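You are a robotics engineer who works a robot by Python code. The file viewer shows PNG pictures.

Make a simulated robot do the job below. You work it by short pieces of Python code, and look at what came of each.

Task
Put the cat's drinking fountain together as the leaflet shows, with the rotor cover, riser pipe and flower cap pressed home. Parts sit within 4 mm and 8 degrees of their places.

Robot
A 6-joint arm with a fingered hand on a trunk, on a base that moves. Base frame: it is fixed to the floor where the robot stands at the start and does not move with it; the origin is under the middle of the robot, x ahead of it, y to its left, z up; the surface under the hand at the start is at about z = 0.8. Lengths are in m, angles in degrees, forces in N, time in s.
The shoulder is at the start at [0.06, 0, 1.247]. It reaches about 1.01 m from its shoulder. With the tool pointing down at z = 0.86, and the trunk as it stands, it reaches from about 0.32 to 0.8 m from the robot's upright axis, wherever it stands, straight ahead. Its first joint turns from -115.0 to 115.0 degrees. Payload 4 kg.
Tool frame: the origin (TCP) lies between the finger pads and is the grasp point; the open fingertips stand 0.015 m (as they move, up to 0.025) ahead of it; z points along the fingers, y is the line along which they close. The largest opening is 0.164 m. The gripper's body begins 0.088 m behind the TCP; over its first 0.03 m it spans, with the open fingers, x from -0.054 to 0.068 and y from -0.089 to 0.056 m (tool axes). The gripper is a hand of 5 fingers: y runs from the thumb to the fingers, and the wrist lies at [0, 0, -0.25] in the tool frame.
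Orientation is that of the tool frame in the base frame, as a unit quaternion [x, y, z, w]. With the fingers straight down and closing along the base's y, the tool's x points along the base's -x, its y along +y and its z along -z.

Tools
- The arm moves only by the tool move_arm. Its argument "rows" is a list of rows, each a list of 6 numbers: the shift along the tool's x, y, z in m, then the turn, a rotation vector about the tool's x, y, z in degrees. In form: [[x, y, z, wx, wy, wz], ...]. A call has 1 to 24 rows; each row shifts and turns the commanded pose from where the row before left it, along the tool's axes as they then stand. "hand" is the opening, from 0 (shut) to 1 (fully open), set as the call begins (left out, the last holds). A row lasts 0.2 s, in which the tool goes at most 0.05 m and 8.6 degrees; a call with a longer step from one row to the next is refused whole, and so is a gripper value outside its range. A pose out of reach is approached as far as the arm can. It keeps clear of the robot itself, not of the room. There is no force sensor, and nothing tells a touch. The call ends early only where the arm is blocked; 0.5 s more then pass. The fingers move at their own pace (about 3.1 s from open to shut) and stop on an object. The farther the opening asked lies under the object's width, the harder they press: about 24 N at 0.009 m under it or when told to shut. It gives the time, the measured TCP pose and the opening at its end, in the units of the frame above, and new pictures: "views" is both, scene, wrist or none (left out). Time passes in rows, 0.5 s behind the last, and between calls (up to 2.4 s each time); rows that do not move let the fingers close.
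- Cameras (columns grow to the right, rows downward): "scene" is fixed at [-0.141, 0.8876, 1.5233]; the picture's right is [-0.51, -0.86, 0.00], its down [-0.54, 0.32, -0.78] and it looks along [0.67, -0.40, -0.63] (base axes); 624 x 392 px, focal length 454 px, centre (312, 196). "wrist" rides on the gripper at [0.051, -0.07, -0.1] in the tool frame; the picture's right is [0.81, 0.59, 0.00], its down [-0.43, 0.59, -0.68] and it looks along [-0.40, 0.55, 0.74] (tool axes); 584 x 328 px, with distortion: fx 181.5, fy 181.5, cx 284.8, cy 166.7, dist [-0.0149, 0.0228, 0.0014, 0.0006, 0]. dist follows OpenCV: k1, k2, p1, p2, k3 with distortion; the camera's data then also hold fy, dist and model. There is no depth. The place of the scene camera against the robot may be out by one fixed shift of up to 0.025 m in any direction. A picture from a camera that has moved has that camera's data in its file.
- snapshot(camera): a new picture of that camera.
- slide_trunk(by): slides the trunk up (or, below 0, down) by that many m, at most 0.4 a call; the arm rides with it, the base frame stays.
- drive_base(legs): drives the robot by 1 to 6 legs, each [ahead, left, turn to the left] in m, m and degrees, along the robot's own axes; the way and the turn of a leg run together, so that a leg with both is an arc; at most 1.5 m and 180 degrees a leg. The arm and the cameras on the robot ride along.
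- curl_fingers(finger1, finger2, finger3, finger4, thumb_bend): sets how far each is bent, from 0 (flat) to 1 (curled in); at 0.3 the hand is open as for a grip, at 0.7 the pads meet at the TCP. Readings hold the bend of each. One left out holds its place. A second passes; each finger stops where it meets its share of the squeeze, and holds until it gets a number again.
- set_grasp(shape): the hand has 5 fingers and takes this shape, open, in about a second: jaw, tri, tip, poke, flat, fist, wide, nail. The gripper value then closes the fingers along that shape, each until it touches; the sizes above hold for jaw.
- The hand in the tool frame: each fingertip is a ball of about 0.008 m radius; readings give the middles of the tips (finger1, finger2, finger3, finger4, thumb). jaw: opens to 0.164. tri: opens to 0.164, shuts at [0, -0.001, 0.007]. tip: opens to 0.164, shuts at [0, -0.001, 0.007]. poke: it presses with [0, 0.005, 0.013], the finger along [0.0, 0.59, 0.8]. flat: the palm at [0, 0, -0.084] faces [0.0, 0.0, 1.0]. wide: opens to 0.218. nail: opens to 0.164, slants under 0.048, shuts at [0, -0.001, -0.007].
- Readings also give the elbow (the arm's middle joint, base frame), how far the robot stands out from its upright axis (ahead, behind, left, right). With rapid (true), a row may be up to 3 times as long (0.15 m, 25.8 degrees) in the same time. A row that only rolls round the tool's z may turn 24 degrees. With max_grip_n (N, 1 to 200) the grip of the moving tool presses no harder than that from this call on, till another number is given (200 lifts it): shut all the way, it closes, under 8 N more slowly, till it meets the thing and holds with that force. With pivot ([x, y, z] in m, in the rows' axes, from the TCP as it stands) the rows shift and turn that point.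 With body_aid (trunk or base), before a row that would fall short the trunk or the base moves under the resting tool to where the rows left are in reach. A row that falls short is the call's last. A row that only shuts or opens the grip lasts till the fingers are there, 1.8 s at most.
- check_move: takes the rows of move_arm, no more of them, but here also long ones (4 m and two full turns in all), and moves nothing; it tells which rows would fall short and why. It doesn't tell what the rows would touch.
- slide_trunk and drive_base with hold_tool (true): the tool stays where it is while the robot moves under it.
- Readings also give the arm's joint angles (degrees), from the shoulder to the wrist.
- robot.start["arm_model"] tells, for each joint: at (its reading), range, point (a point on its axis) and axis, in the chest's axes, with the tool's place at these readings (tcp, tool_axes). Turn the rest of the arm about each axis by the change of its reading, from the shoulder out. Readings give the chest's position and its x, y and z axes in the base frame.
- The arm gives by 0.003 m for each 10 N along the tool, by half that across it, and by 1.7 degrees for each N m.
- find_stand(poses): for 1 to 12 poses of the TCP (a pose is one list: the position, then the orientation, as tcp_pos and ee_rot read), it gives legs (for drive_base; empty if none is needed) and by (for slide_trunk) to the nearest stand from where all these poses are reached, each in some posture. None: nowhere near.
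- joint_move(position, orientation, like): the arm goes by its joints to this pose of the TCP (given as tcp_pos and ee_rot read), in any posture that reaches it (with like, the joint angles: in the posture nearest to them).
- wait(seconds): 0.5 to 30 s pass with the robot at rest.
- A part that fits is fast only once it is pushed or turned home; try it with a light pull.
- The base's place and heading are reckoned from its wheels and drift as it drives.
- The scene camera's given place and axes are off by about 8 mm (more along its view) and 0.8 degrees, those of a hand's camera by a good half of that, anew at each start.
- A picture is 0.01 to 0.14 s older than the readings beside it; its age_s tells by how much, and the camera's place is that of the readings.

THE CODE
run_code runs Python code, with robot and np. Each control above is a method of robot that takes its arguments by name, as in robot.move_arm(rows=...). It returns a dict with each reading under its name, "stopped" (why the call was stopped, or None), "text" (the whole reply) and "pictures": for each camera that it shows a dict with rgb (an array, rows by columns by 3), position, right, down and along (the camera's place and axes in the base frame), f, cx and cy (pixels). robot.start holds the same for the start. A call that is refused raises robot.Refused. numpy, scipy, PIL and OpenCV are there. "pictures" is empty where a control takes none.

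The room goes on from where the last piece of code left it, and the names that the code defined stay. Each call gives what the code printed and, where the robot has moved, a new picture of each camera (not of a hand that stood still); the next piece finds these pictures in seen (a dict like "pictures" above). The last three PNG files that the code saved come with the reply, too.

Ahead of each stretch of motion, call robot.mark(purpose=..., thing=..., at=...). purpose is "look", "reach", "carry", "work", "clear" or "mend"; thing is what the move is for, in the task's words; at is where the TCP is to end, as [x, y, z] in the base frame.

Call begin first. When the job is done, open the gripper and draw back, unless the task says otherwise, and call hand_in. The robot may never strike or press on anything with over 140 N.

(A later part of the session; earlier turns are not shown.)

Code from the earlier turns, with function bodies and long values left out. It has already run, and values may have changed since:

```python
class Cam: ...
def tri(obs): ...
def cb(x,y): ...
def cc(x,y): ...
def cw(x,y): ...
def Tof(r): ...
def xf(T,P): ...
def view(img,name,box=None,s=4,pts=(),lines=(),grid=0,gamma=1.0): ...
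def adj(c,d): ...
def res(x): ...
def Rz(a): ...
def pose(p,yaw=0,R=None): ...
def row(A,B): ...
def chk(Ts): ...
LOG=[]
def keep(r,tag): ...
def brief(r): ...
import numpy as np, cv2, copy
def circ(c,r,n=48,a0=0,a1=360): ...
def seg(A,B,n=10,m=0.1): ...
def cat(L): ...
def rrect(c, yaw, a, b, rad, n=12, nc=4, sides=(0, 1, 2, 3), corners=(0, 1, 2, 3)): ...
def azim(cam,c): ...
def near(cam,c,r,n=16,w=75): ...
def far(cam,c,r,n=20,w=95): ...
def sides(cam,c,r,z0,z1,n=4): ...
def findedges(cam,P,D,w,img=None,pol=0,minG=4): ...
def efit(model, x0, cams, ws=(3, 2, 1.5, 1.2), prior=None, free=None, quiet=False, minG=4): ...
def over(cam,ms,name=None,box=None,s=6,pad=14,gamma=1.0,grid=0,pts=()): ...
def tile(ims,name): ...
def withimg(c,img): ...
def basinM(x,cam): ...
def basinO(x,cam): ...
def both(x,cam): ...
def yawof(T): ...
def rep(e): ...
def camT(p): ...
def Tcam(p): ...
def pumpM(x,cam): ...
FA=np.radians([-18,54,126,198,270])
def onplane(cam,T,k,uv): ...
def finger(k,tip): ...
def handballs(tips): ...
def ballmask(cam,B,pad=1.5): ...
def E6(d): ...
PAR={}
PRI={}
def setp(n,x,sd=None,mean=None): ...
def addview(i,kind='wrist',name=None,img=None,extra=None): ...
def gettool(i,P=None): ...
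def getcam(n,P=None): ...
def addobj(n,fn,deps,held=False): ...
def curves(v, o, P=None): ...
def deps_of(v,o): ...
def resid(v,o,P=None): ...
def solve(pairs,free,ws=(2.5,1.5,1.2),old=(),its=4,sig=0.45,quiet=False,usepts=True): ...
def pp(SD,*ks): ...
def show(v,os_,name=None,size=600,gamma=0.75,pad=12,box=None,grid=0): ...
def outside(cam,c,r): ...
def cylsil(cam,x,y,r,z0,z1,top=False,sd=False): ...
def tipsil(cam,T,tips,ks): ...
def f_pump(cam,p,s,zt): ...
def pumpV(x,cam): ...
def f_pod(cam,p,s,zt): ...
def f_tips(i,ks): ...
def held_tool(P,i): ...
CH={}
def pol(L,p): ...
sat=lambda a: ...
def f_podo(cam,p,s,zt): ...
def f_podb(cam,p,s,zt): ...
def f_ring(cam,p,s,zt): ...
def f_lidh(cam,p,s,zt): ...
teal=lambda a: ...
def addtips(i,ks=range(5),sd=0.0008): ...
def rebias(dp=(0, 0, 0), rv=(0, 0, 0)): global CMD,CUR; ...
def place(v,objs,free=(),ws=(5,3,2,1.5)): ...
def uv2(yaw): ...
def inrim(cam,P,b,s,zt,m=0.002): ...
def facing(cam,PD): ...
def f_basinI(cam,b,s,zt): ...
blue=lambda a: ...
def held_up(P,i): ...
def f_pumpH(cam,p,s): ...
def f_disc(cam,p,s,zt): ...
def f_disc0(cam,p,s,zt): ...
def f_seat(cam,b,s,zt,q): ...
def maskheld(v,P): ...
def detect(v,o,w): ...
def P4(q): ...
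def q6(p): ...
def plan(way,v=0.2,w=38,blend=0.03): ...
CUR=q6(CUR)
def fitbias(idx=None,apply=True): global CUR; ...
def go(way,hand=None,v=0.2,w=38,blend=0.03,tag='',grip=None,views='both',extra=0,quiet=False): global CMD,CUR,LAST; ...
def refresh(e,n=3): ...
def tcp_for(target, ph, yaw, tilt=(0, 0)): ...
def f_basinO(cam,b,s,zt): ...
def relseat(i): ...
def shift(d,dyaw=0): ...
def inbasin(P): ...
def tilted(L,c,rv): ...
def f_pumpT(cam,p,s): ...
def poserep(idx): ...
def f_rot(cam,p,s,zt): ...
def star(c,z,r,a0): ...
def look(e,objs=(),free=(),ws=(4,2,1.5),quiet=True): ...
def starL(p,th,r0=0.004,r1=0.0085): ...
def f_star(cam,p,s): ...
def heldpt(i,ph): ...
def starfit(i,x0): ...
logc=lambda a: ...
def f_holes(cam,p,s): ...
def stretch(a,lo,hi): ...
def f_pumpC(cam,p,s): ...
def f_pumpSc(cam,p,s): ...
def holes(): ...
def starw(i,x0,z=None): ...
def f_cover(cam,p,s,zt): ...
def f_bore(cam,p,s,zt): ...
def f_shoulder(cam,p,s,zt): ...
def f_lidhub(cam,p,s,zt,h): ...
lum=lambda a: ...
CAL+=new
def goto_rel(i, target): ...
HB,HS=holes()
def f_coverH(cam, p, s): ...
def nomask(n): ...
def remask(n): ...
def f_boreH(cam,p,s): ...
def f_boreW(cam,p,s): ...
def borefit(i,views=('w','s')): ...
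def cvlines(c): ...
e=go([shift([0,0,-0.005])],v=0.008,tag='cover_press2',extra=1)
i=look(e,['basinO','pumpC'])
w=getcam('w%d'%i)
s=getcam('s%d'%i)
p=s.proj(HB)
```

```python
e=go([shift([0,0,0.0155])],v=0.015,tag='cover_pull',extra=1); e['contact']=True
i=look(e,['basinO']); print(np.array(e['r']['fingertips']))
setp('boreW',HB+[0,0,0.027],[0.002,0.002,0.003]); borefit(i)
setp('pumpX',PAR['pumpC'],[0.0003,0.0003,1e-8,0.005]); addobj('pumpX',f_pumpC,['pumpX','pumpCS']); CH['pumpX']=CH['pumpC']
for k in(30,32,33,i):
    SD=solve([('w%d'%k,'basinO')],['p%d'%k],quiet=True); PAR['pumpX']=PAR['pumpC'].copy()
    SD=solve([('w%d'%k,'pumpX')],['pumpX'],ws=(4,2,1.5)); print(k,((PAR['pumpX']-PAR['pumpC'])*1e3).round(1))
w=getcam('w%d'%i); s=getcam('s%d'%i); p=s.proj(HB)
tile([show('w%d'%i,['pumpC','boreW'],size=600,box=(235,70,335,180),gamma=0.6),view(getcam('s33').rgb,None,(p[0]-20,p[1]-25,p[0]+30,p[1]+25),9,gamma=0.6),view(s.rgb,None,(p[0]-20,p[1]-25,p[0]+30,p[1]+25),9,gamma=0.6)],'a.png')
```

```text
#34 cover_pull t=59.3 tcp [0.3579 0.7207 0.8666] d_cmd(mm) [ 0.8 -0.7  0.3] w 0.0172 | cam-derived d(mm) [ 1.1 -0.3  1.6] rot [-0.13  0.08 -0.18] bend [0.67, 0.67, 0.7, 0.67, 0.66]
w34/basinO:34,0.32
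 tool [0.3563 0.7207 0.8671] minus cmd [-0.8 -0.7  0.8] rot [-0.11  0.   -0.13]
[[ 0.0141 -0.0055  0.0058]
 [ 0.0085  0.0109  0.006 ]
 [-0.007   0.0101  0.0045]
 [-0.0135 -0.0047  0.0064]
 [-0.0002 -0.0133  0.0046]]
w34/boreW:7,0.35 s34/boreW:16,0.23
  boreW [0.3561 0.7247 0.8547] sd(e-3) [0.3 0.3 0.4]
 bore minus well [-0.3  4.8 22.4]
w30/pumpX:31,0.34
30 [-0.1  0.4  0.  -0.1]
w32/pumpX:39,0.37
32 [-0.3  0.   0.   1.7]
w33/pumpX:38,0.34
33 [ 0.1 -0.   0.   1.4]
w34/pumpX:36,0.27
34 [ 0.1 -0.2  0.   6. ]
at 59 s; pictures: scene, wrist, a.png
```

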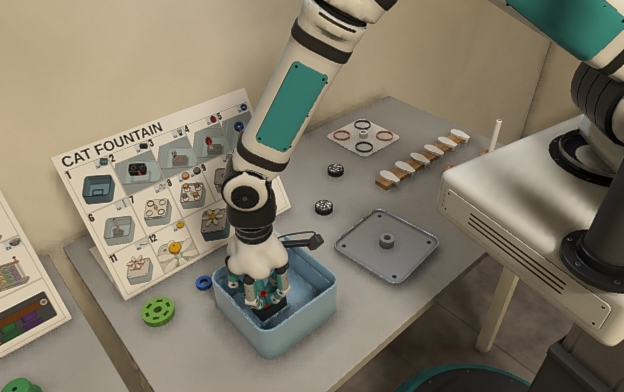

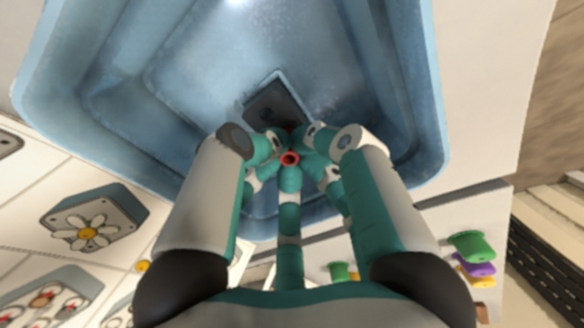

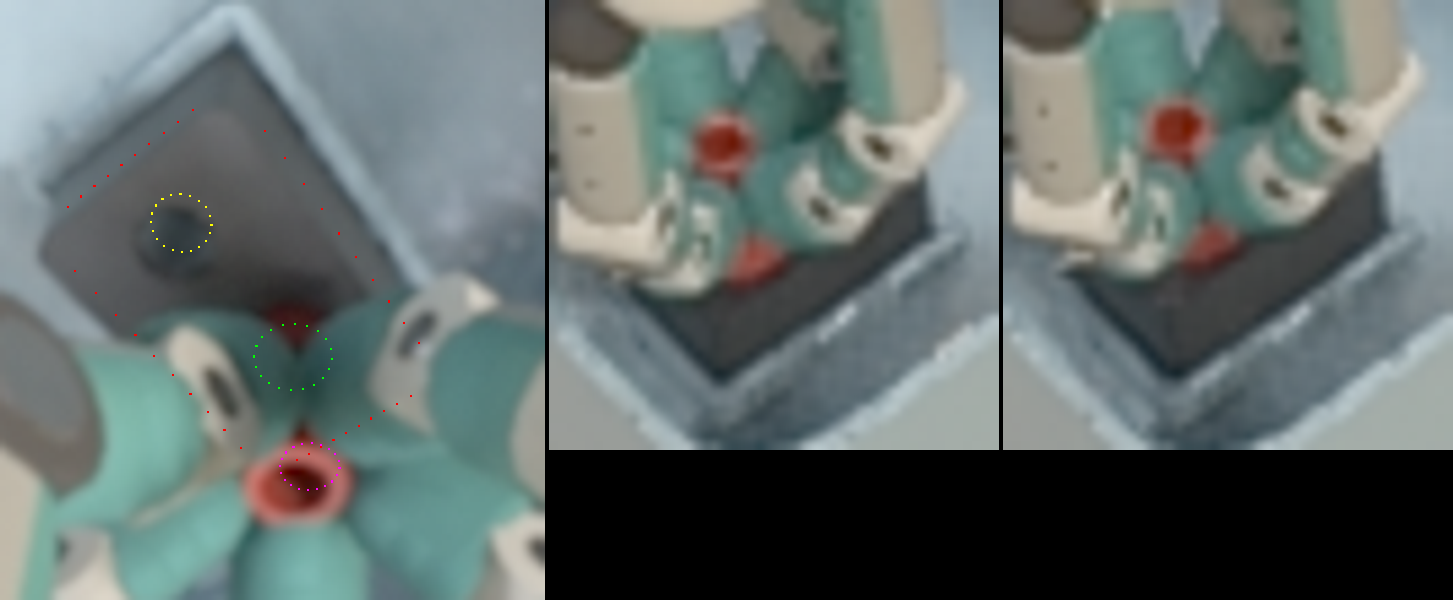

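```python
e=go([shift([0,0,-0.0055])],v=0.015,tag='cover_back',views='none'); e['contact']=True
robot.mark(purpose='clear',thing='rotor cover',at=[CUR[0],CUR[1],0.92])
e=go([],hand=0.17,tag='cover_open',extra=1,views='none'); e['contact']=True
e=go([shift([0,0,0.05])],v=0.12,hand=0.2,tag='cover_left',extra=0)
i=look(e,['basinO','pumpC']); 
setp('boreW',HB+[0,0,0.026],[0.002,0.002,0.002]); borefit(i)
for n in('w%d'%i,):
    PAR['pumpX']=PAR['pumpC'].copy(); PRI['pumpX'][1][:]=[0.003,0.003,3,0.003]
    SD=solve([(n,'pumpX')],['pumpX'],ws=(3,2,1.5)); print(((PAR['pumpX']-PAR['pumpC'])*1e3).round(1))
w=getcam('w%d'%i); s=getcam('s%d'%i); p=s.proj(HB)
tile([show('w%d'%i,['pumpC','boreW'],size=600,gamma=0.6),show('s%d'%i,['pumpSc','boreW'],size=600,gamma=0.6)],'a.png')
```

```text
#35 cover_back t=59.9 tcp [0.3578 0.7211 0.8623] d_cmd(mm) [ 0.7 -0.3  1.5] w 0.0172 bend [0.67, 0.67, 0.7, 0.67, 0.66]
#36 cover_open t=61.2 tcp [0.3583 0.7192 0.8617] d_cmd(mm) [ 1.2 -2.2  0.9] w 0.0270 bend [0.63, 0.63, 0.63, 0.63, 0.64]
#37 cover_left t=62.5 tcp [0.3588 0.7205 0.9106] d_cmd(mm) [ 1.7 -0.9 -0.2] w 0.0310 | cam-derived d(mm) [1.1 0.  0.9] rot [-0.18  0.05 -0.08] bend [0.62, 0.62, 0.62, 0.62, 0.63]
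w37/basinO:42,0.17 w37/pumpC:41,0.39
 tool [0.3566 0.7198 0.9107] minus cmd [-0.5 -1.6 -0.1] rot [-0.23  0.11 -0.13]
w37/boreW:20,0.28 s37/boreW:17,0.12
  boreW [0.3564 0.7202 0.8593] sd(e-3) [0.2 0.2 0.4]
 bore minus well [ 0.1  0.2 27. ]
w37/pumpX:53,0.34
[  -1.7   -0.9 3094.5    2.4]
at 63 s; pictures: scene, wrist, a.png
```

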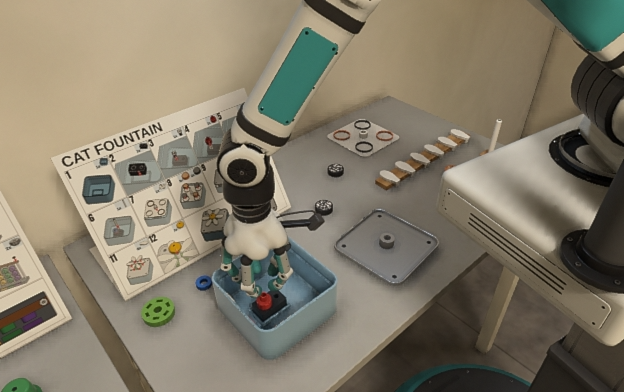

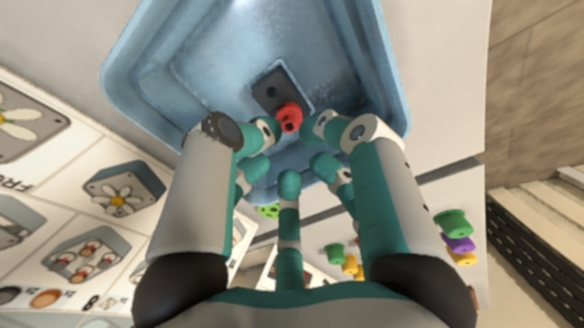

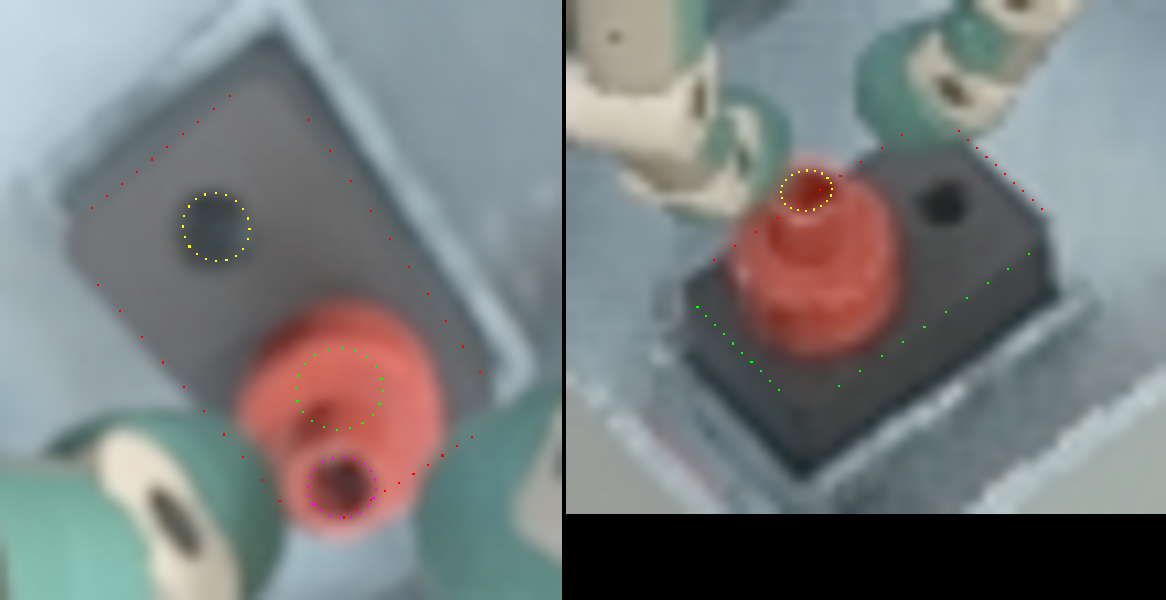

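```python
fitbias(); s0=getcam('s0'); zt=PAR['zt'][0]
print(PAR['sponge'],PAR['spongeS'],PAR['hub'],PAR['hubS'],inbasin([*PAR['sponge'],zt]))
LA,LB=s0.onz((126,301),zt),s0.onz((291,207),zt); dl=(LB-LA)/np.linalg.norm(LB-LA); nl=np.array([-dl[1],dl[0],0]); print(LA,LB,nl,'sponge to leaflet',(LA-[*PAR['sponge'],zt])@nl,'hub',(LA-[*PAR['hub'],zt])@nl)
# top corners: rays meet the planes through the bottom corners, square to the bottom edge
for uv_,B in(((51,157.5),LA),((244.5,87.5),LB)):
    d=s0.ray(uv_); t=((B-s0.pos)@dl)/(d@dl); P=s0.pos+t*d; print(P,'back',(P-B)@nl)
c=PAR['sponge']
robot.mark(purpose='reach',thing='sponge ring',at=[c[0],c[1],0.815])
e=go([(0.40,0.745,0.925,25),(c[0]+0.002,c[1],0.925,43),(c[0]+0.002,c[1],0.868,43)],hand=0.255,v=0.14,blend=0.015,tag='sponge_above',extra=1)
i=look(e,['sponge','hub','basinO']); print(np.array(e['r']['fingertips']))
w=getcam('w%d'%i)
tile([show('w%d'%i,['sponge'],size=500,gamma=0.8),view(w.rgb,None,(0,0,200,328),2.5)],'a.png')
```

```text
[0.488  0.7948] [0.0151 0.0094 0.008 ] [0.4642 0.8932] [0.0295 0.012  0.007 ] [[  77.1882 -143.0043    0.    ]]
[0.5254 0.9402 0.8009] [0.6091 0.5291 0.8009] [0.9799 0.1993 0.    ] sponge to leaflet 0.0656935397811951 hub 0.06936302426899264
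[0.6659 0.9688 1.0668] back 0.14331807423542434
[0.7524 0.5582 1.0631] back 0.1462644621838316
#38 sponge_above t=65.1 tcp [0.4904 0.7937 0.8678] d_cmd(mm) [ 0.4 -1.1 -0.2] w 0.0405 | cam-derived d(mm) [ 0.8 -0.2  1.7] rot [ 0.08  0.01 -0.08] bend [0.6, 0.6, 0.6, 0.6, 0.6]
<string>:51: RuntimeWarning: invalid value encountered in cast
w38/sponge:24,0.15 w38/hub:17,0.17 w38/basinO:24,0.26
 tool [0.4878 0.7934 0.8683] minus cmd [-2.1 -1.4  0.3] rot [ 0.28 -0.07  0.08]
[[ 0.027  -0.0088  0.0078]
 [ 0.0166  0.0233  0.007 ]
 [-0.0173  0.0227  0.007 ]
 [-0.0274 -0.0081  0.0068]
 [-0.0004 -0.0288  0.007 ]]
at 65 s; pictures: scene, wrist, a.png
```

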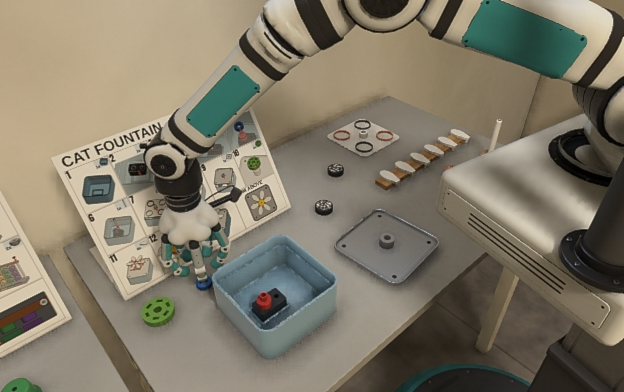

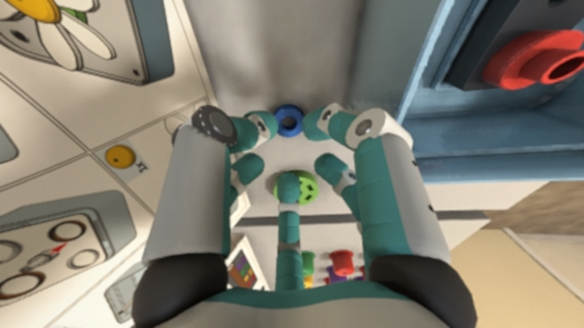

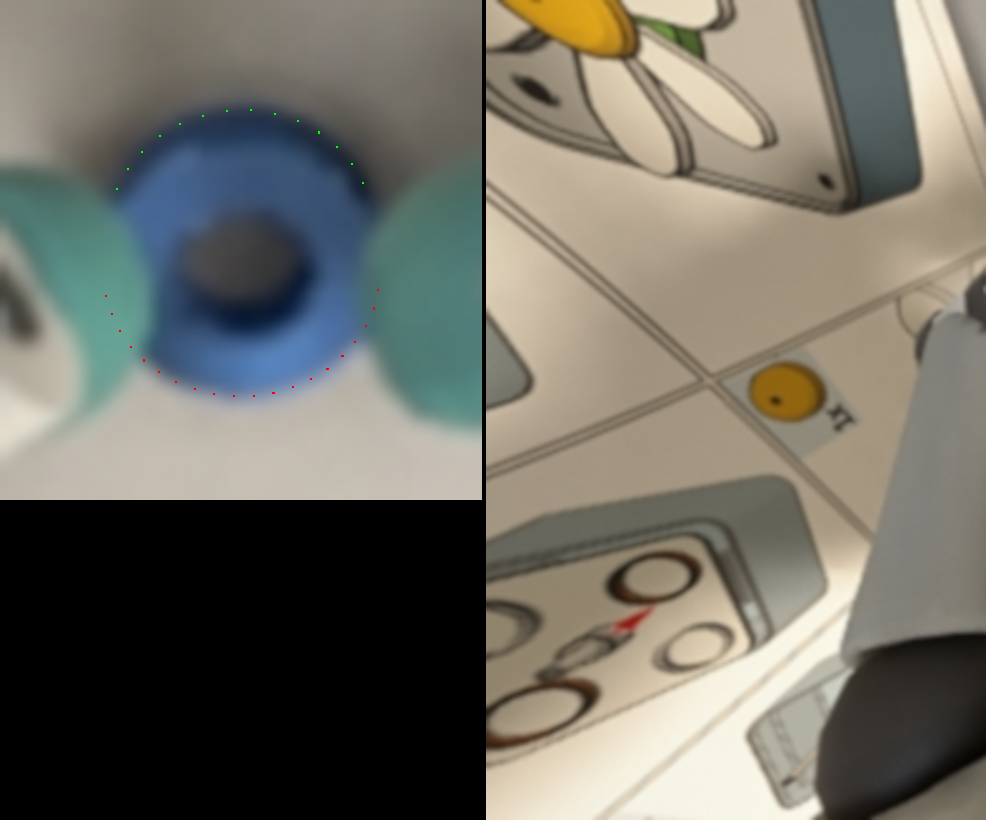

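```python
import warnings; warnings.filterwarnings('ignore')
new=[('w38',o) for o in['sponge','hub','basinO']]+[('w37','basinO'),('w27','basinO'),('w28','basinO')]
SD=solve(new,'all',ws=(1.5,),old=CAL,quiet=True); CAL+=new; pp(SD,'sponge','spongeS','HE','zt','basin','basinS'); poserep([27,28,37,38])
w=getcam('w38'); HB,HS=holes()
im1=view(w.rgb,None,(440,0,584,110),6,gamma=0.6,lines=[w.proj(circ(HB,0.0135,60)[0]),w.proj(circ(HB+[0,0,0.0265],0.0065,60)[0])])
def clearance(T,tips,pad=0.016):
    b=PAR['basin']; s=PAR['basinS']; out=[]
    for k in range(5):
        J=inbasin(xf(T,finger(k,tips[k])))/1e3; p=J[1]; x=max(abs(p[0])-(s[0]-s[1]),0); y=max(abs(p[1])-(s[0]-s[1]),0); out.append(np.hypot(x,y)-s[1]-pad)
    return (np.array(out)*1e3).round(1)
def tipsat(r,z=0.0066): return np.c_[r*np.cos(FA),r*np.sin(FA),np.full(5,z)]
c=PAR['sponge']; print(clearance(pose([*c,0.8155],43),tipsat(0.0285)))
d=goto_rel(38,[c[0],c[1],0.8157])
e=go([shift(d*[1,1,0.3]),shift(d)],v=0.07,blend=0.004,tag='sponge_down',extra=1)
i=look(e,['sponge','hub','basinO']); print((gettool(i)[:2,3]-c)*1e3)
tile([im1,show('w%d'%i,['sponge'],size=600,pad=25,gamma=0.8)],'a.png')
```

```text
sponge [0.489  0.7946] sd(e-3) [0.3 0.4]
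  spongeS [0.0151 0.0094 0.008 ] sd(e-3) [0.1 0.2 3. ]
  HE [-0.0035 -0.0002  0.0005  0.004  -0.     -0.0068] sd(e-3) [0.2 0.3 0.3 0.8 0.9 0.9]
  zt [0.8011] sd(e-3) [0.4]
  basin [  0.3633   0.6914 101.041 ] sd(e-3) [ 0.2  0.2 71.1]
  basinS [0.0871 0.0226 0.0833 0.0036] sd(e-3) [0.1 0.2 0.2 0.2]
27 [-0.5 -0.5 -1.2] [0.03 0.03 0.06] | [-1.2  0.2  0. ] [-0.02 -0.13  0.08] | [ 0.5 -0.6 -2.3] [-0.21  0.03 -0.14]
28 [-1.1 -0.3 -0.5] [ 0.02 -0.07  0.03] | [ 1.3 -0.1  0.4] [-0.02 -0.26  0.04] | [-0.7 -0.2  0.5] [-0.1  -0.1  -0.05]
37 [-0.9 -1.  -1. ] [-0.05  0.03 -0.03] | [-1.5 -0.2  0.1] [-0.1  -0.14 -0.02] | [-0.1 -1.1  0. ] [-0.18  0.02 -0.11]
38 [-2.  -0.8 -1.4] [ 0.16 -0.07  0.12] | [-1.7  0.1  0.6] [ 0.17 -0.22  0.22] | [-1.2 -1.   0.4] [ 0.24 -0.07  0.04]
[ 4.6  4.7 68.1 96.  69.2]
#39 sponge_down t=66.6 tcp [0.4906 0.7948 0.8167] d_cmd(mm) [ 0.3 -0.9  1.4] w 0.0406 | cam-derived d(mm) [-0.4  0.2  1.8] rot [-0.07  0.1  -0.03] bend [0.6, 0.6, 0.6, 0.6, 0.6]
w39/sponge:24,0.58 w39/hub:16,0.32 w39/basinO:8,0.29
 tool [0.4893 0.7959 0.8165] minus cmd [-1.   0.3  1.2] rot [ 0.13  0.08 -0.03]
[0.2119 1.3115]
at 67 s; pictures: scene, wrist, a.png
```

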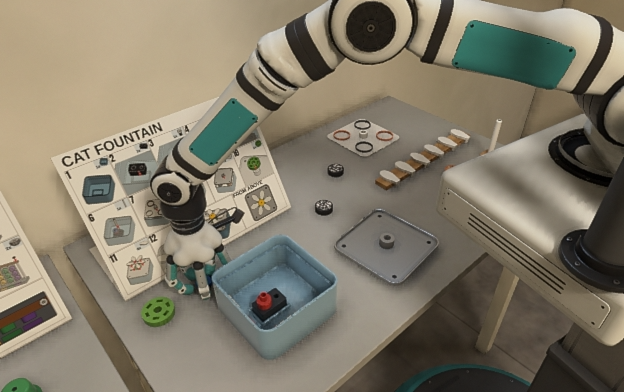

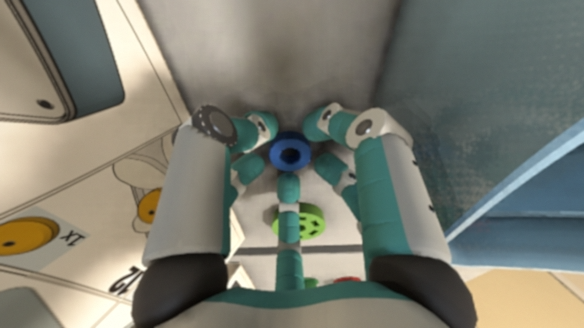

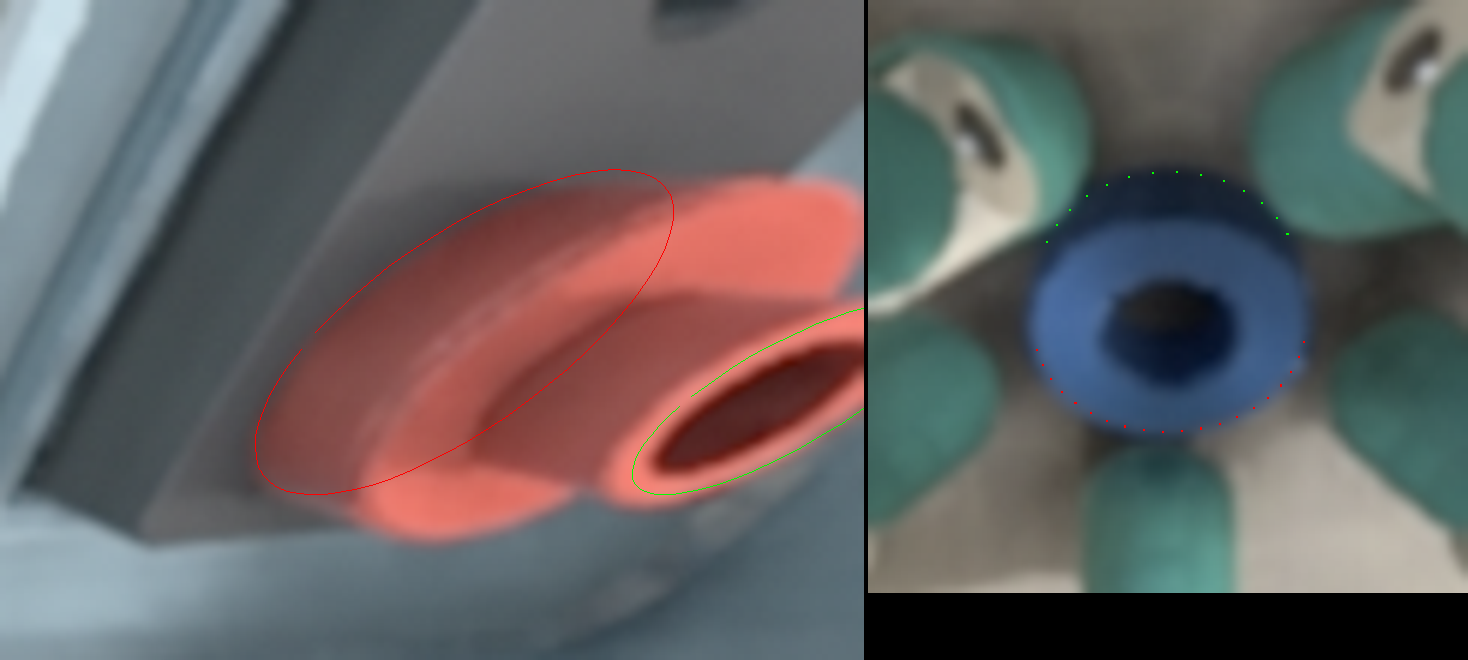

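```python
LOG[39]['contact']=True
e=go([],hand=0,grip=6,tag='sponge_grip',extra=2); e['contact']=True; i=look(e); print(np.array(e['r']['fingertips']))
def f_ringH(cam,p,s):
    top=circ(p[:3],s[0],36); inn=circ(p[:3],s[1],24)
    return tilted([top+(1,),inn+(-1,)],p[:3],p[3:5])
setp('spH',[0,0,-0.006,0,0],[0.003,0.003,0.002,4,4]); setp('spS',[0.0152,0.0075],0.001); addobj('spH',f_ringH,['spH','spS'],held_up); CH['spH']=lambda a:a[...,2]-0.6*a[...,1]
show('w%d'%i,['spH'],'a.png',size=450,pad=15,gamma=0.7)
```

```text
#40 sponge_grip t=67.7 tcp [0.4915 0.7953 0.8179] d_cmd(mm) [ 1.2 -0.4  2.6] w 0.0245 | cam-derived d(mm) [0.1 1.8 3.3] rot [ 0.1   0.06 -0.11] bend [0.63, 0.62, 0.63, 0.64, 0.64]
[[ 0.0216 -0.0075  0.007 ]
 [ 0.0142  0.0185  0.0072]
 [-0.0138  0.0177  0.0067]
 [-0.0185 -0.006   0.0078]
 [ 0.0002 -0.0209  0.0062]]
at 68 s; pictures: scene, wrist, a.png
```

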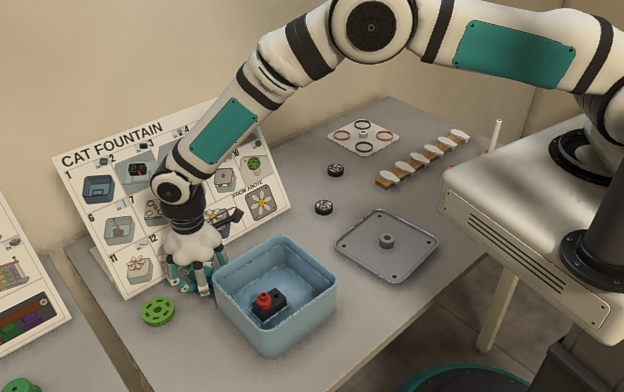

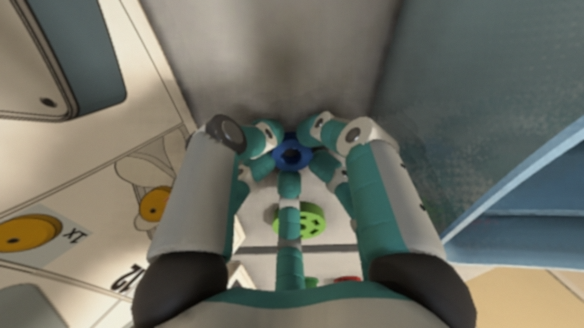

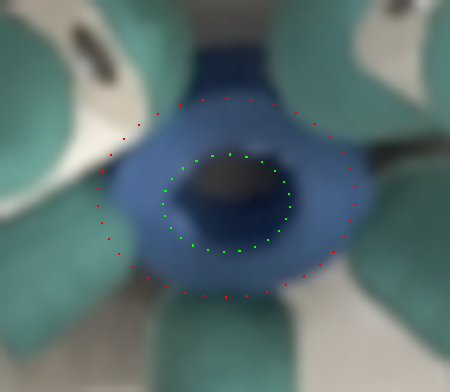

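```python
def heldfit(i,o,par,views='w',ws=(3,2,1.5),extra=()):
    ns=[k+str(i) for k in views]
    for n in ns: nomask(n)
    SD=solve([(n,o) for n in ns],[par]+list(extra),ws=ws); pp(SD)
    for n in ns: remask(n)
def f_ringH(cam,p,s):
    top=circ(p[:3],s[0],40); inn=circ(p[:3],s[1],24)
    a=np.degrees(np.arctan2(top[0][:,1]-p[1],top[0][:,0]-p[0])); gap=np.abs((a-(90-36)+36)%72-36)   # angle from the nearest finger
    return tilted([top+(1,gap>20),inn+(-1,)],p[:3],p[3:5])
addobj('spH',f_ringH,['spH','spS'],held_up)
setp('spH',[0,0,-0.0065,0,0],[0.003,0.003,0.0005,1,1]); heldfit(40,'spH','spH',extra=['spS'])
robot.mark(purpose='carry',thing='sponge ring',at=[HB[0],HB[1],0.864])
e=go([shift([0,0,0.025])],v=0.05,tag='sponge_lift',extra=1); i=look(e); print(np.array(e['r']['fingertips']))
setp('spH',PAR['spH'],[0.003,0.003,0.002,4,4]); heldfit(i,'spH','spH')
tile([show('w%d'%k,['spH'],size=450,box=(258,122,322,186),gamma=0.7) for k in(40,i)],'a.png')
```

```text
w40/spH:40,0.21
  spH [-0.0014  0.0008 -0.0065  0.5374 -0.1   ] sd(e-3) [  0.2   0.4   0.5 839.3 802.1]
  spS [0.0154 0.0072] sd(e-3) [0.1 0.1]
#41 sponge_lift t=69.1 tcp [0.489 0.794 0.841] d_cmd(mm) [-1.3 -1.7  0.7] w 0.0220 | cam-derived d(mm) [-0.2  2.   1.7] rot [ 0.05  0.03 -0.  ] bend [0.64, 0.63, 0.63, 0.64, 0.65]
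[[ 0.0189 -0.0051  0.0075]
 [ 0.0119  0.0182  0.0073]
 [-0.0138  0.0177  0.0067]
 [-0.0196 -0.0059  0.0078]
 [-0.0008 -0.0202  0.0071]]
w41/spH:37,0.46
  spH [-0.0008  0.0014 -0.007   3.5073  5.4725] sd(e-3) [   0.5    0.8    1.1 1403.6 1633.2]
at 69 s; pictures: scene, wrist, a.png
```

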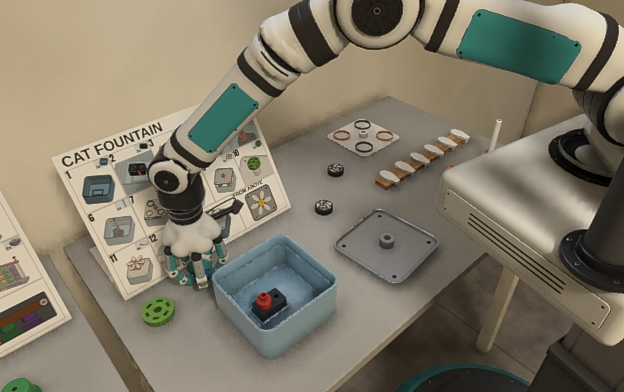

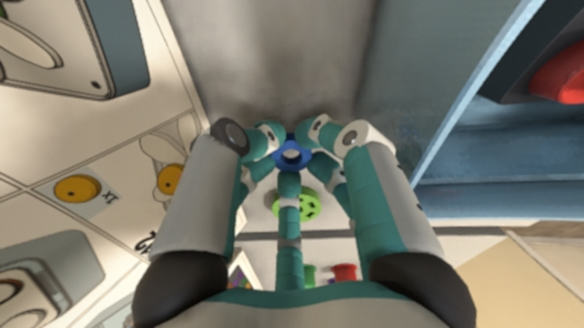

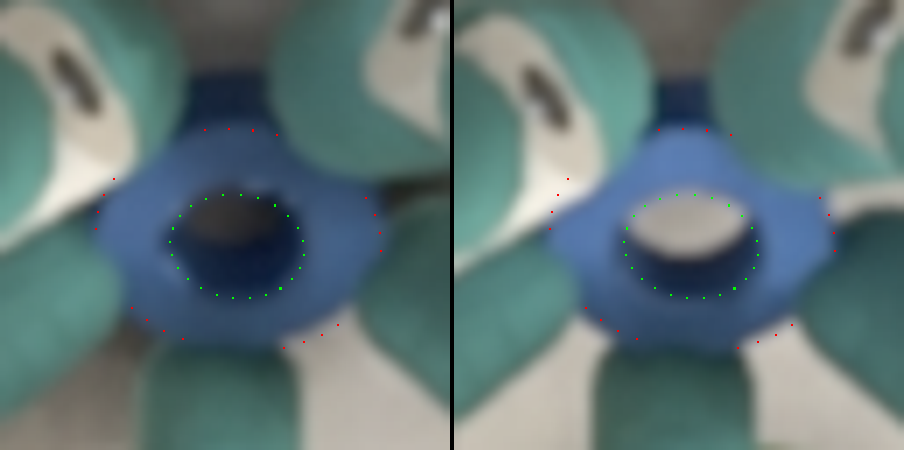

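```python
NK=np.r_[(HB[:2]+PAR['boreW'][:2])/2,HB[2]+0.0267]; print(NK,PAR['boreW'])
phs=np.array([-0.0013,0.0008,-0.0165])
q=tcp_for(NK+[0,0,0.008],phs,11)
e=go([(CUR[0],CUR[1],0.915,43),(q[0],q[1],0.915,11),q],v=0.14,blend=0.015,tag='sponge_over',extra=1)
i=look(e,['basinO','pumpC','hub']); print(np.array(e['r']['fingertips']))
setp('spH',[-0.0014,0.0008,-0.0065,0,0],[0.003,0.003,0.002,1.5,1.5]); heldfit(i,'spH','spH','ws')
print('ring minus neck',((heldpt(i,PAR['spH'][:3])-NK)*1e3).round(1))
w=getcam('w%d'%i); s=getcam('s%d'%i)
def f_neck(cam,p): return [circ(p[:3],0.007,24),circ(p[:3],0.0043,24)]
setp('neck',NK); addobj('neck',f_neck,['neck'])
tile([show('w%d'%i,['spH','neck'],size=600,box=(250,100,330,186),gamma=0.7),show('s%d'%i,['spH','neck'],size=600,pad=12,gamma=0.7)],'a.png')
```

```text
[0.3567 0.7201 0.8592] [0.3564 0.7202 0.8593]
#42 sponge_over t=72.0 tcp [0.3589 0.7178 0.8824] d_cmd(mm) [ 0.7 -1.7 -1.3] w 0.0219 | cam-derived d(mm) [-0.7 -0.8  0.7] rot [-0.26  0.35  0.19] bend [0.64, 0.63, 0.63, 0.64, 0.65]
w42/basinO:45,0.15 w42/pumpC:40,0.41 w42/hub:6,0.71
 tool [0.3572 0.7187 0.8836] minus cmd [-1.  -0.8 -0.1] rot [-0.17  0.36  0.24]
[[ 0.0189 -0.0051  0.0075]
 [ 0.0135  0.017   0.007 ]
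 [-0.0138  0.0177  0.0067]
 [-0.0196 -0.0059  0.0078]
 [-0.0008 -0.0202  0.0071]]
w42/spH:42,0.26 s42/spH:41,0.42
  spH [-0.0011  0.0011 -0.0066  1.5869 -1.1002] sd(e-3) [  0.1   0.2   0.2 765.  897.2]
ring minus neck [-0.9 -0.5 17.8]
at 72 s; pictures: scene, wrist, a.png
```

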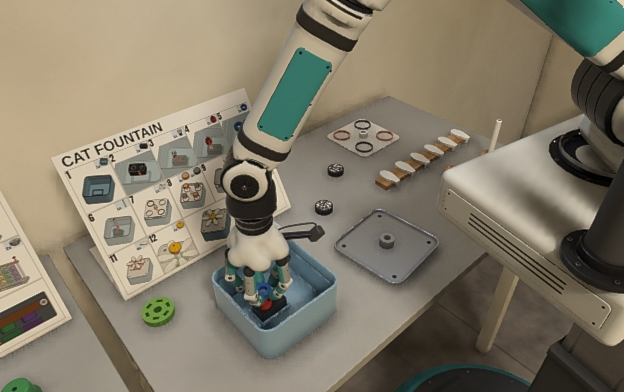

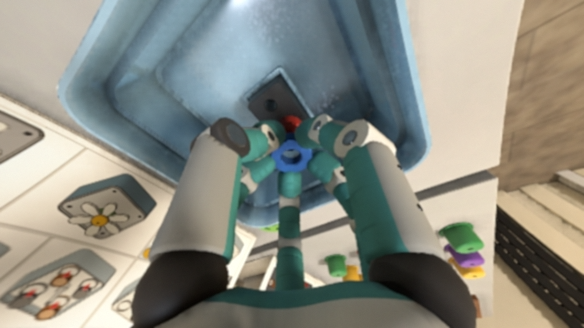

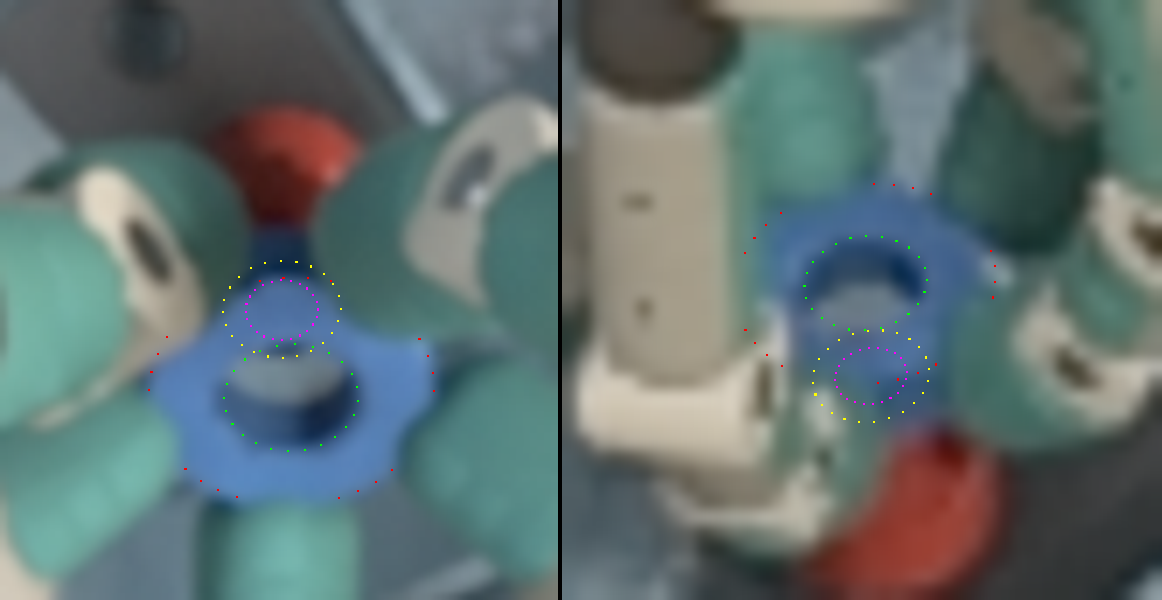

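```python
e=go([shift([0.0009,0.0005,-0.007])],v=0.02,tag='sponge_pre',extra=1)
i=look(e,['basinO','pumpC'])
setp('spH',PAR['spH'],[0.003,0.003,0.002,1.5,1.5]); heldfit(i,'spH','spH','ws')
print('ring minus neck',((heldpt(i,PAR['spH'][:3])-NK)*1e3).round(1))
tile([show('w%d'%i,['spH','neck'],size=600,box=(260,112,320,180),gamma=0.7),show('s%d'%i,['spH','neck'],size=600,pad=8,gamma=0.7)],'a.png')
```

```text
#43 sponge_pre t=72.6 tcp [0.3583 0.7204 0.8769] d_cmd(mm) [-0.8  0.4  0.2] w 0.0219 | cam-derived d(mm) [-1.2  1.4  1.2] rot [-0.16  0.37  0.18] bend [0.64, 0.63, 0.63, 0.64, 0.65]
w43/basinO:45,0.12 w43/pumpC:43,0.27
 tool [0.3573 0.7204 0.8773] minus cmd [-1.7  0.4  0.5] rot [-0.17  0.37  0.25]
w43/spH:42,0.24 s43/spH:43,0.33
  spH [-0.0008  0.0016 -0.007   1.594  -1.0122] sd(e-3) [  0.1   0.2   0.2 763.7 872.2]
ring minus neck [-0.5  1.7 11. ]
at 73 s; pictures: scene, wrist, a.png
```

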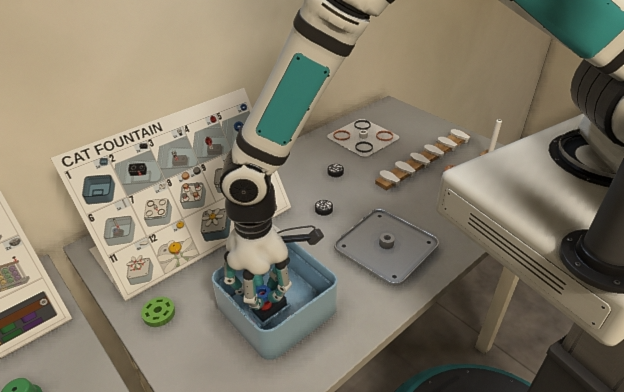

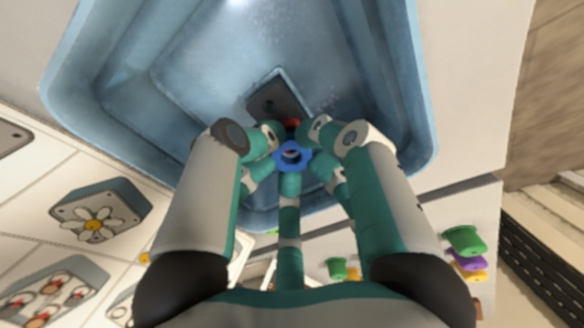

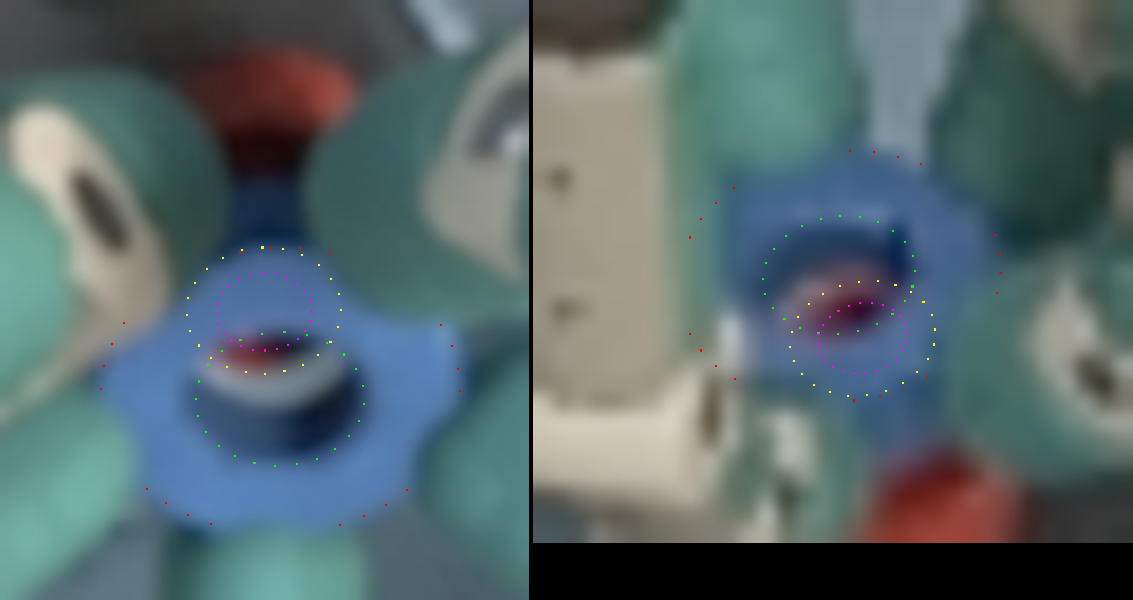

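```python
e=go([shift([0.0004,-0.0012,-0.0003]),shift([0.0004,-0.0012,-0.007])],v=0.012,blend=0.0003,tag='sponge_on1',extra=0)
i=look(e,['basinO','pumpC'])
setp('spH',PAR['spH'],[0.003,0.003,0.002,1.5,1.5]); heldfit(i,'spH','spH','ws')
print('ring minus neck',((heldpt(i,PAR['spH'][:3])-NK)*1e3).round(1))
tile([show('w%d'%i,['spH','neck'],size=500,box=(260,112,320,180),gamma=0.7),show('s%d'%i,['spH','neck'],size=500,pad=8,gamma=0.7)],'a.png')
```

```text
#44 sponge_on1 t=73.9 tcp [0.3601 0.7185 0.8684] d_cmd(mm) [ 0.6 -0.3 -1.3] w 0.0217 | cam-derived d(mm) [-0.6  0.  -0.3] rot [-0.2   0.39  0.23] bend [0.63, 0.63, 0.63, 0.64, 0.65]
w44/basinO:50,0.24 w44/pumpC:38,0.53
 tool [0.3582 0.7183 0.8698] minus cmd [-1.3 -0.6  0.1] rot [-0.23  0.32  0.29]
w44/spH:43,0.41 s44/spH:42,0.32
  spH [-0.0004  0.0024 -0.008   1.3802 -1.2934] sd(e-3) [  0.1   0.2   0.2 757.4 905.4]
ring minus neck [0.5 0.4 2.6]
at 74 s; pictures: scene, wrist, a.png
```

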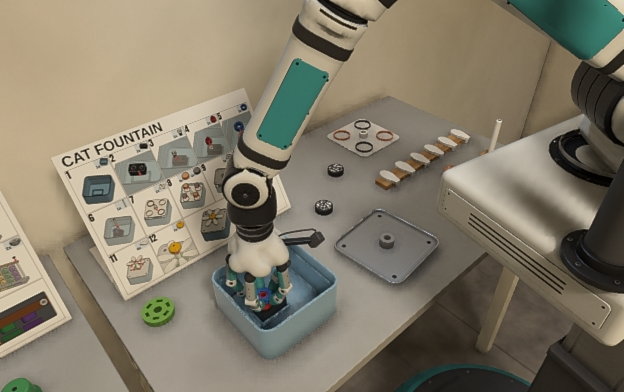

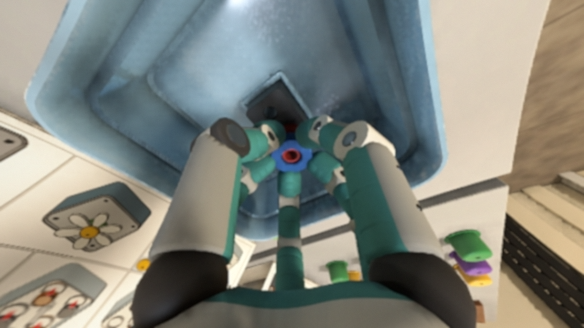

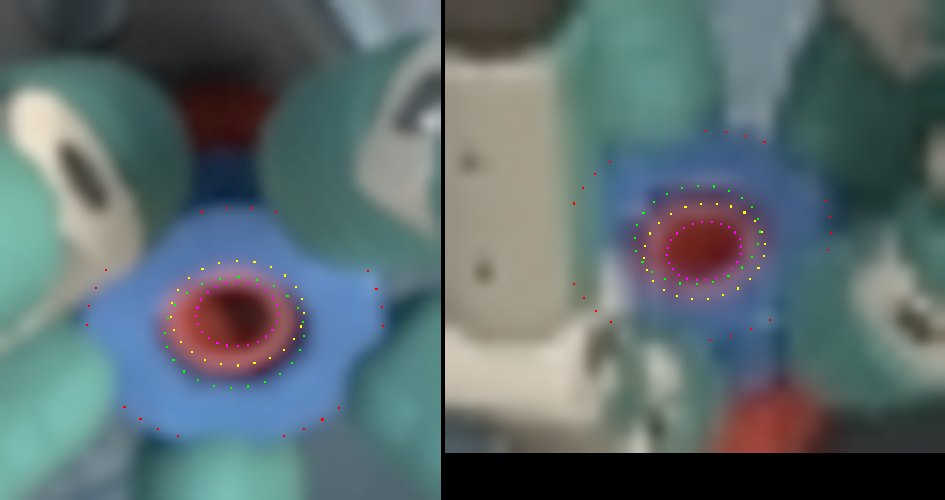

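```python
e=go([shift([0,0,-0.0058])],v=0.015,tag='sponge_on2',views='none'); e['contact']=True
robot.mark(purpose='clear',thing='sponge ring',at=[CUR[0],CUR[1],0.92])
e=go([],hand=0.24,tag='sponge_open',extra=1,views='none'); e['contact']=True
e=go([shift([0,0,0.025]),(CUR[0]+0.004,CUR[1]-0.02,0.92,11)],v=0.1,blend=0.01,tag='sponge_left')
i=look(e,['basinO','pumpC'])
def f_ringW(cam,p,s): return [far(cam,p[:3],s[0],20,90)+(1,),near(cam,p[:3],s[0],20,80)+(1,),circ(p[:3],s[1],20)+(-1,)]
setp('spW',NK-[0,0,0.002],[0.002,0.002,0.003]); addobj('spW',f_ringW,['spW','spS']); CH['spW']=CH['spH']
SD=solve([('w%d'%i,'spW'),('s%d'%i,'spW')],['spW'],ws=(3,2,1.5)); print('ring top minus neck top',((PAR['spW']-NK)*1e3).round(1))
tile([show('w%d'%i,['spW','pumpC'],size=500,gamma=0.7),show('s%d'%i,['spW','pumpSc'],size=500,pad=8,gamma=0.7)],'a.png')
s0=getcam('s0'); view(s0.rgb,'b.png',(470,112,510,170),12,grid=5)
```

```text
#45 sponge_on2 t=74.6 tcp [0.3583 0.7178 0.8645] d_cmd(mm) [-1.2 -1.   0.6] w 0.0215 bend [0.63, 0.63, 0.63, 0.64, 0.65]
#46 sponge_open t=76.2 tcp [0.3578 0.7186 0.8637] d_cmd(mm) [-1.7 -0.2 -0.2] w 0.0383 bend [0.6, 0.6, 0.6, 0.6, 0.61]
#47 sponge_left t=77.7 tcp [0.3626 0.6983 0.9198] d_cmd(mm) [-0.9 -0.5 -0.2] w 0.0381 | cam-derived d(mm) [-1.1  0.7  1.2] rot [-0.09  0.24  0.25] bend [0.6, 0.6, 0.6, 0.6, 0.61]
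w47/basinO:62,0.19 w47/pumpC:40,0.70
 tool [0.3622 0.6974 0.9214] minus cmd [-1.2 -1.5  1.4] rot [-0.03  0.33  0.16]
w47/spW:32,0.18 s47/spW:52,0.26
ring top minus neck top [ 1.5  0.6 -3.9]
at 78 s; pictures: scene, wrist, a.png, b.png
```

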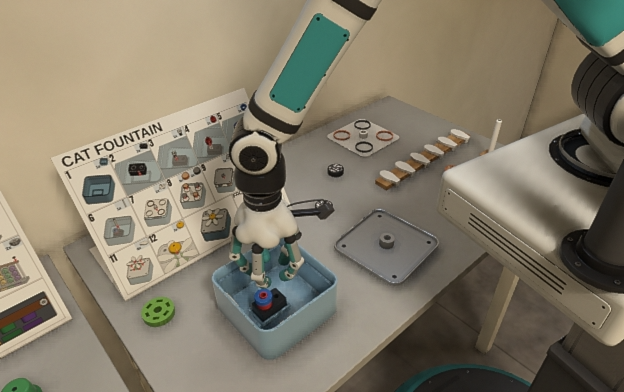

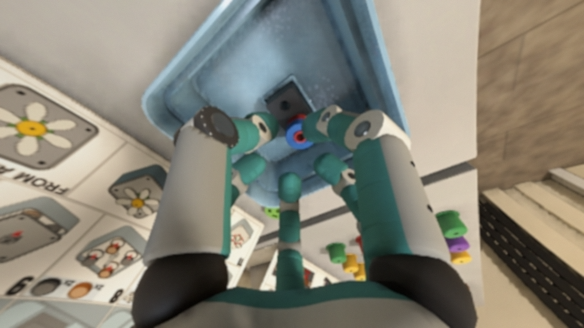

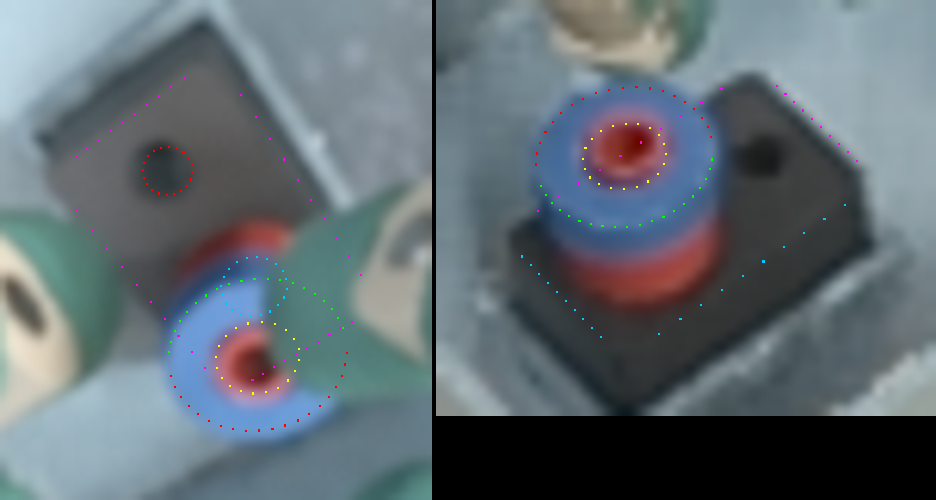

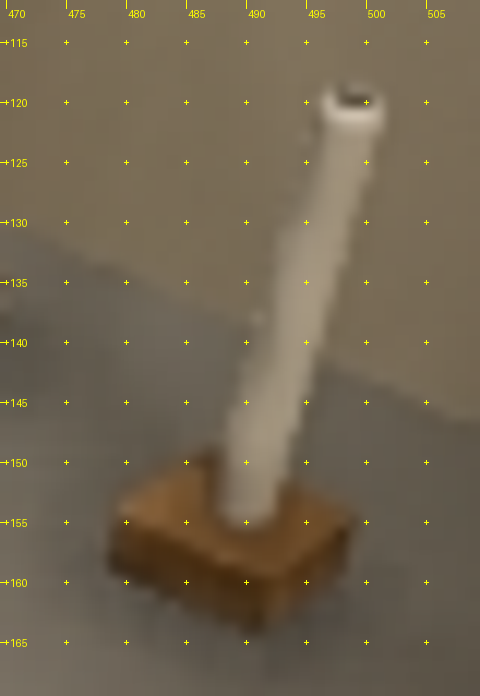

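```python
fitbias(); s0=getcam('s0'); zt=PAR['zt'][0]
for hb in (0.012,0.015,0.018):
    B=s0.onz((490.1,153.8),zt+hb); d=s0.ray((498.8,120.3)); t=((B-s0.pos)[:2]@d[:2])/(d[:2]@d[:2]); Tp=s0.pos+t*d; print(hb,B,Tp)
print([s0.onz(p,zt+0.015).round(4) for p in[(479.2,153.8),(492,159.3),(499,154.6)]], s0.onz((491,164.2),zt))
B=s0.onz((490.1,153.8),zt+0.015)
robot.mark(purpose='reach',thing='riser pipe',at=[B[0],B[1],0.91])
e=go([(0.45,0.40,0.975,11),(B[0],B[1],0.975,11)],hand=0.24,v=0.22,blend=0.1,tag='pipe_above',extra=1)
i=look(e,['or1','or2','tO1','tB2','tB1','tO2'])
w=getcam('w%d'%i)
view(w.rgb,'a.png',(250,55,330,175),7,grid=10,pts=w.proj([B,[B[0],B[1],Tp[2]]]))
```

```text
0.012 [ 0.5106 -0.0423  0.8131] [ 0.5115 -0.0416  0.9171]
0.015 [ 0.5077 -0.0382  0.8161] [ 0.5087 -0.0376  0.9197]
0.018 [ 0.5049 -0.0342  0.8191] [ 0.5058 -0.0335  0.9222]
[array([ 0.5233, -0.013 ,  0.8161]), array([ 0.4862, -0.0219,  0.8161]), array([ 0.4923, -0.0557,  0.8161])] [ 0.4847 -0.0215  0.8011]
#48 pipe_above t=82.7 tcp [ 0.5068 -0.0375  0.9758] d_cmd(mm) [-0.9  0.7  0.8] w 0.0381 | cam-derived d(mm) [-0.1  2.   1.5] rot [-0.14  0.06  0.24] bend [0.6, 0.6, 0.6, 0.6, 0.61]
w48/or1:10,0.15 w48/or2:0,0.00 w48/tO1:0,0.00 w48/tB2:0,0.00 w48/tB1:59,0.07 w48/tO2:0,0.00
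 tool [ 0.5073 -0.0373  0.9761] minus cmd [-0.5  1.   1.1] rot [-0.04 -0.03  0.31]
at 83 s; pictures: scene, wrist, a.png
```

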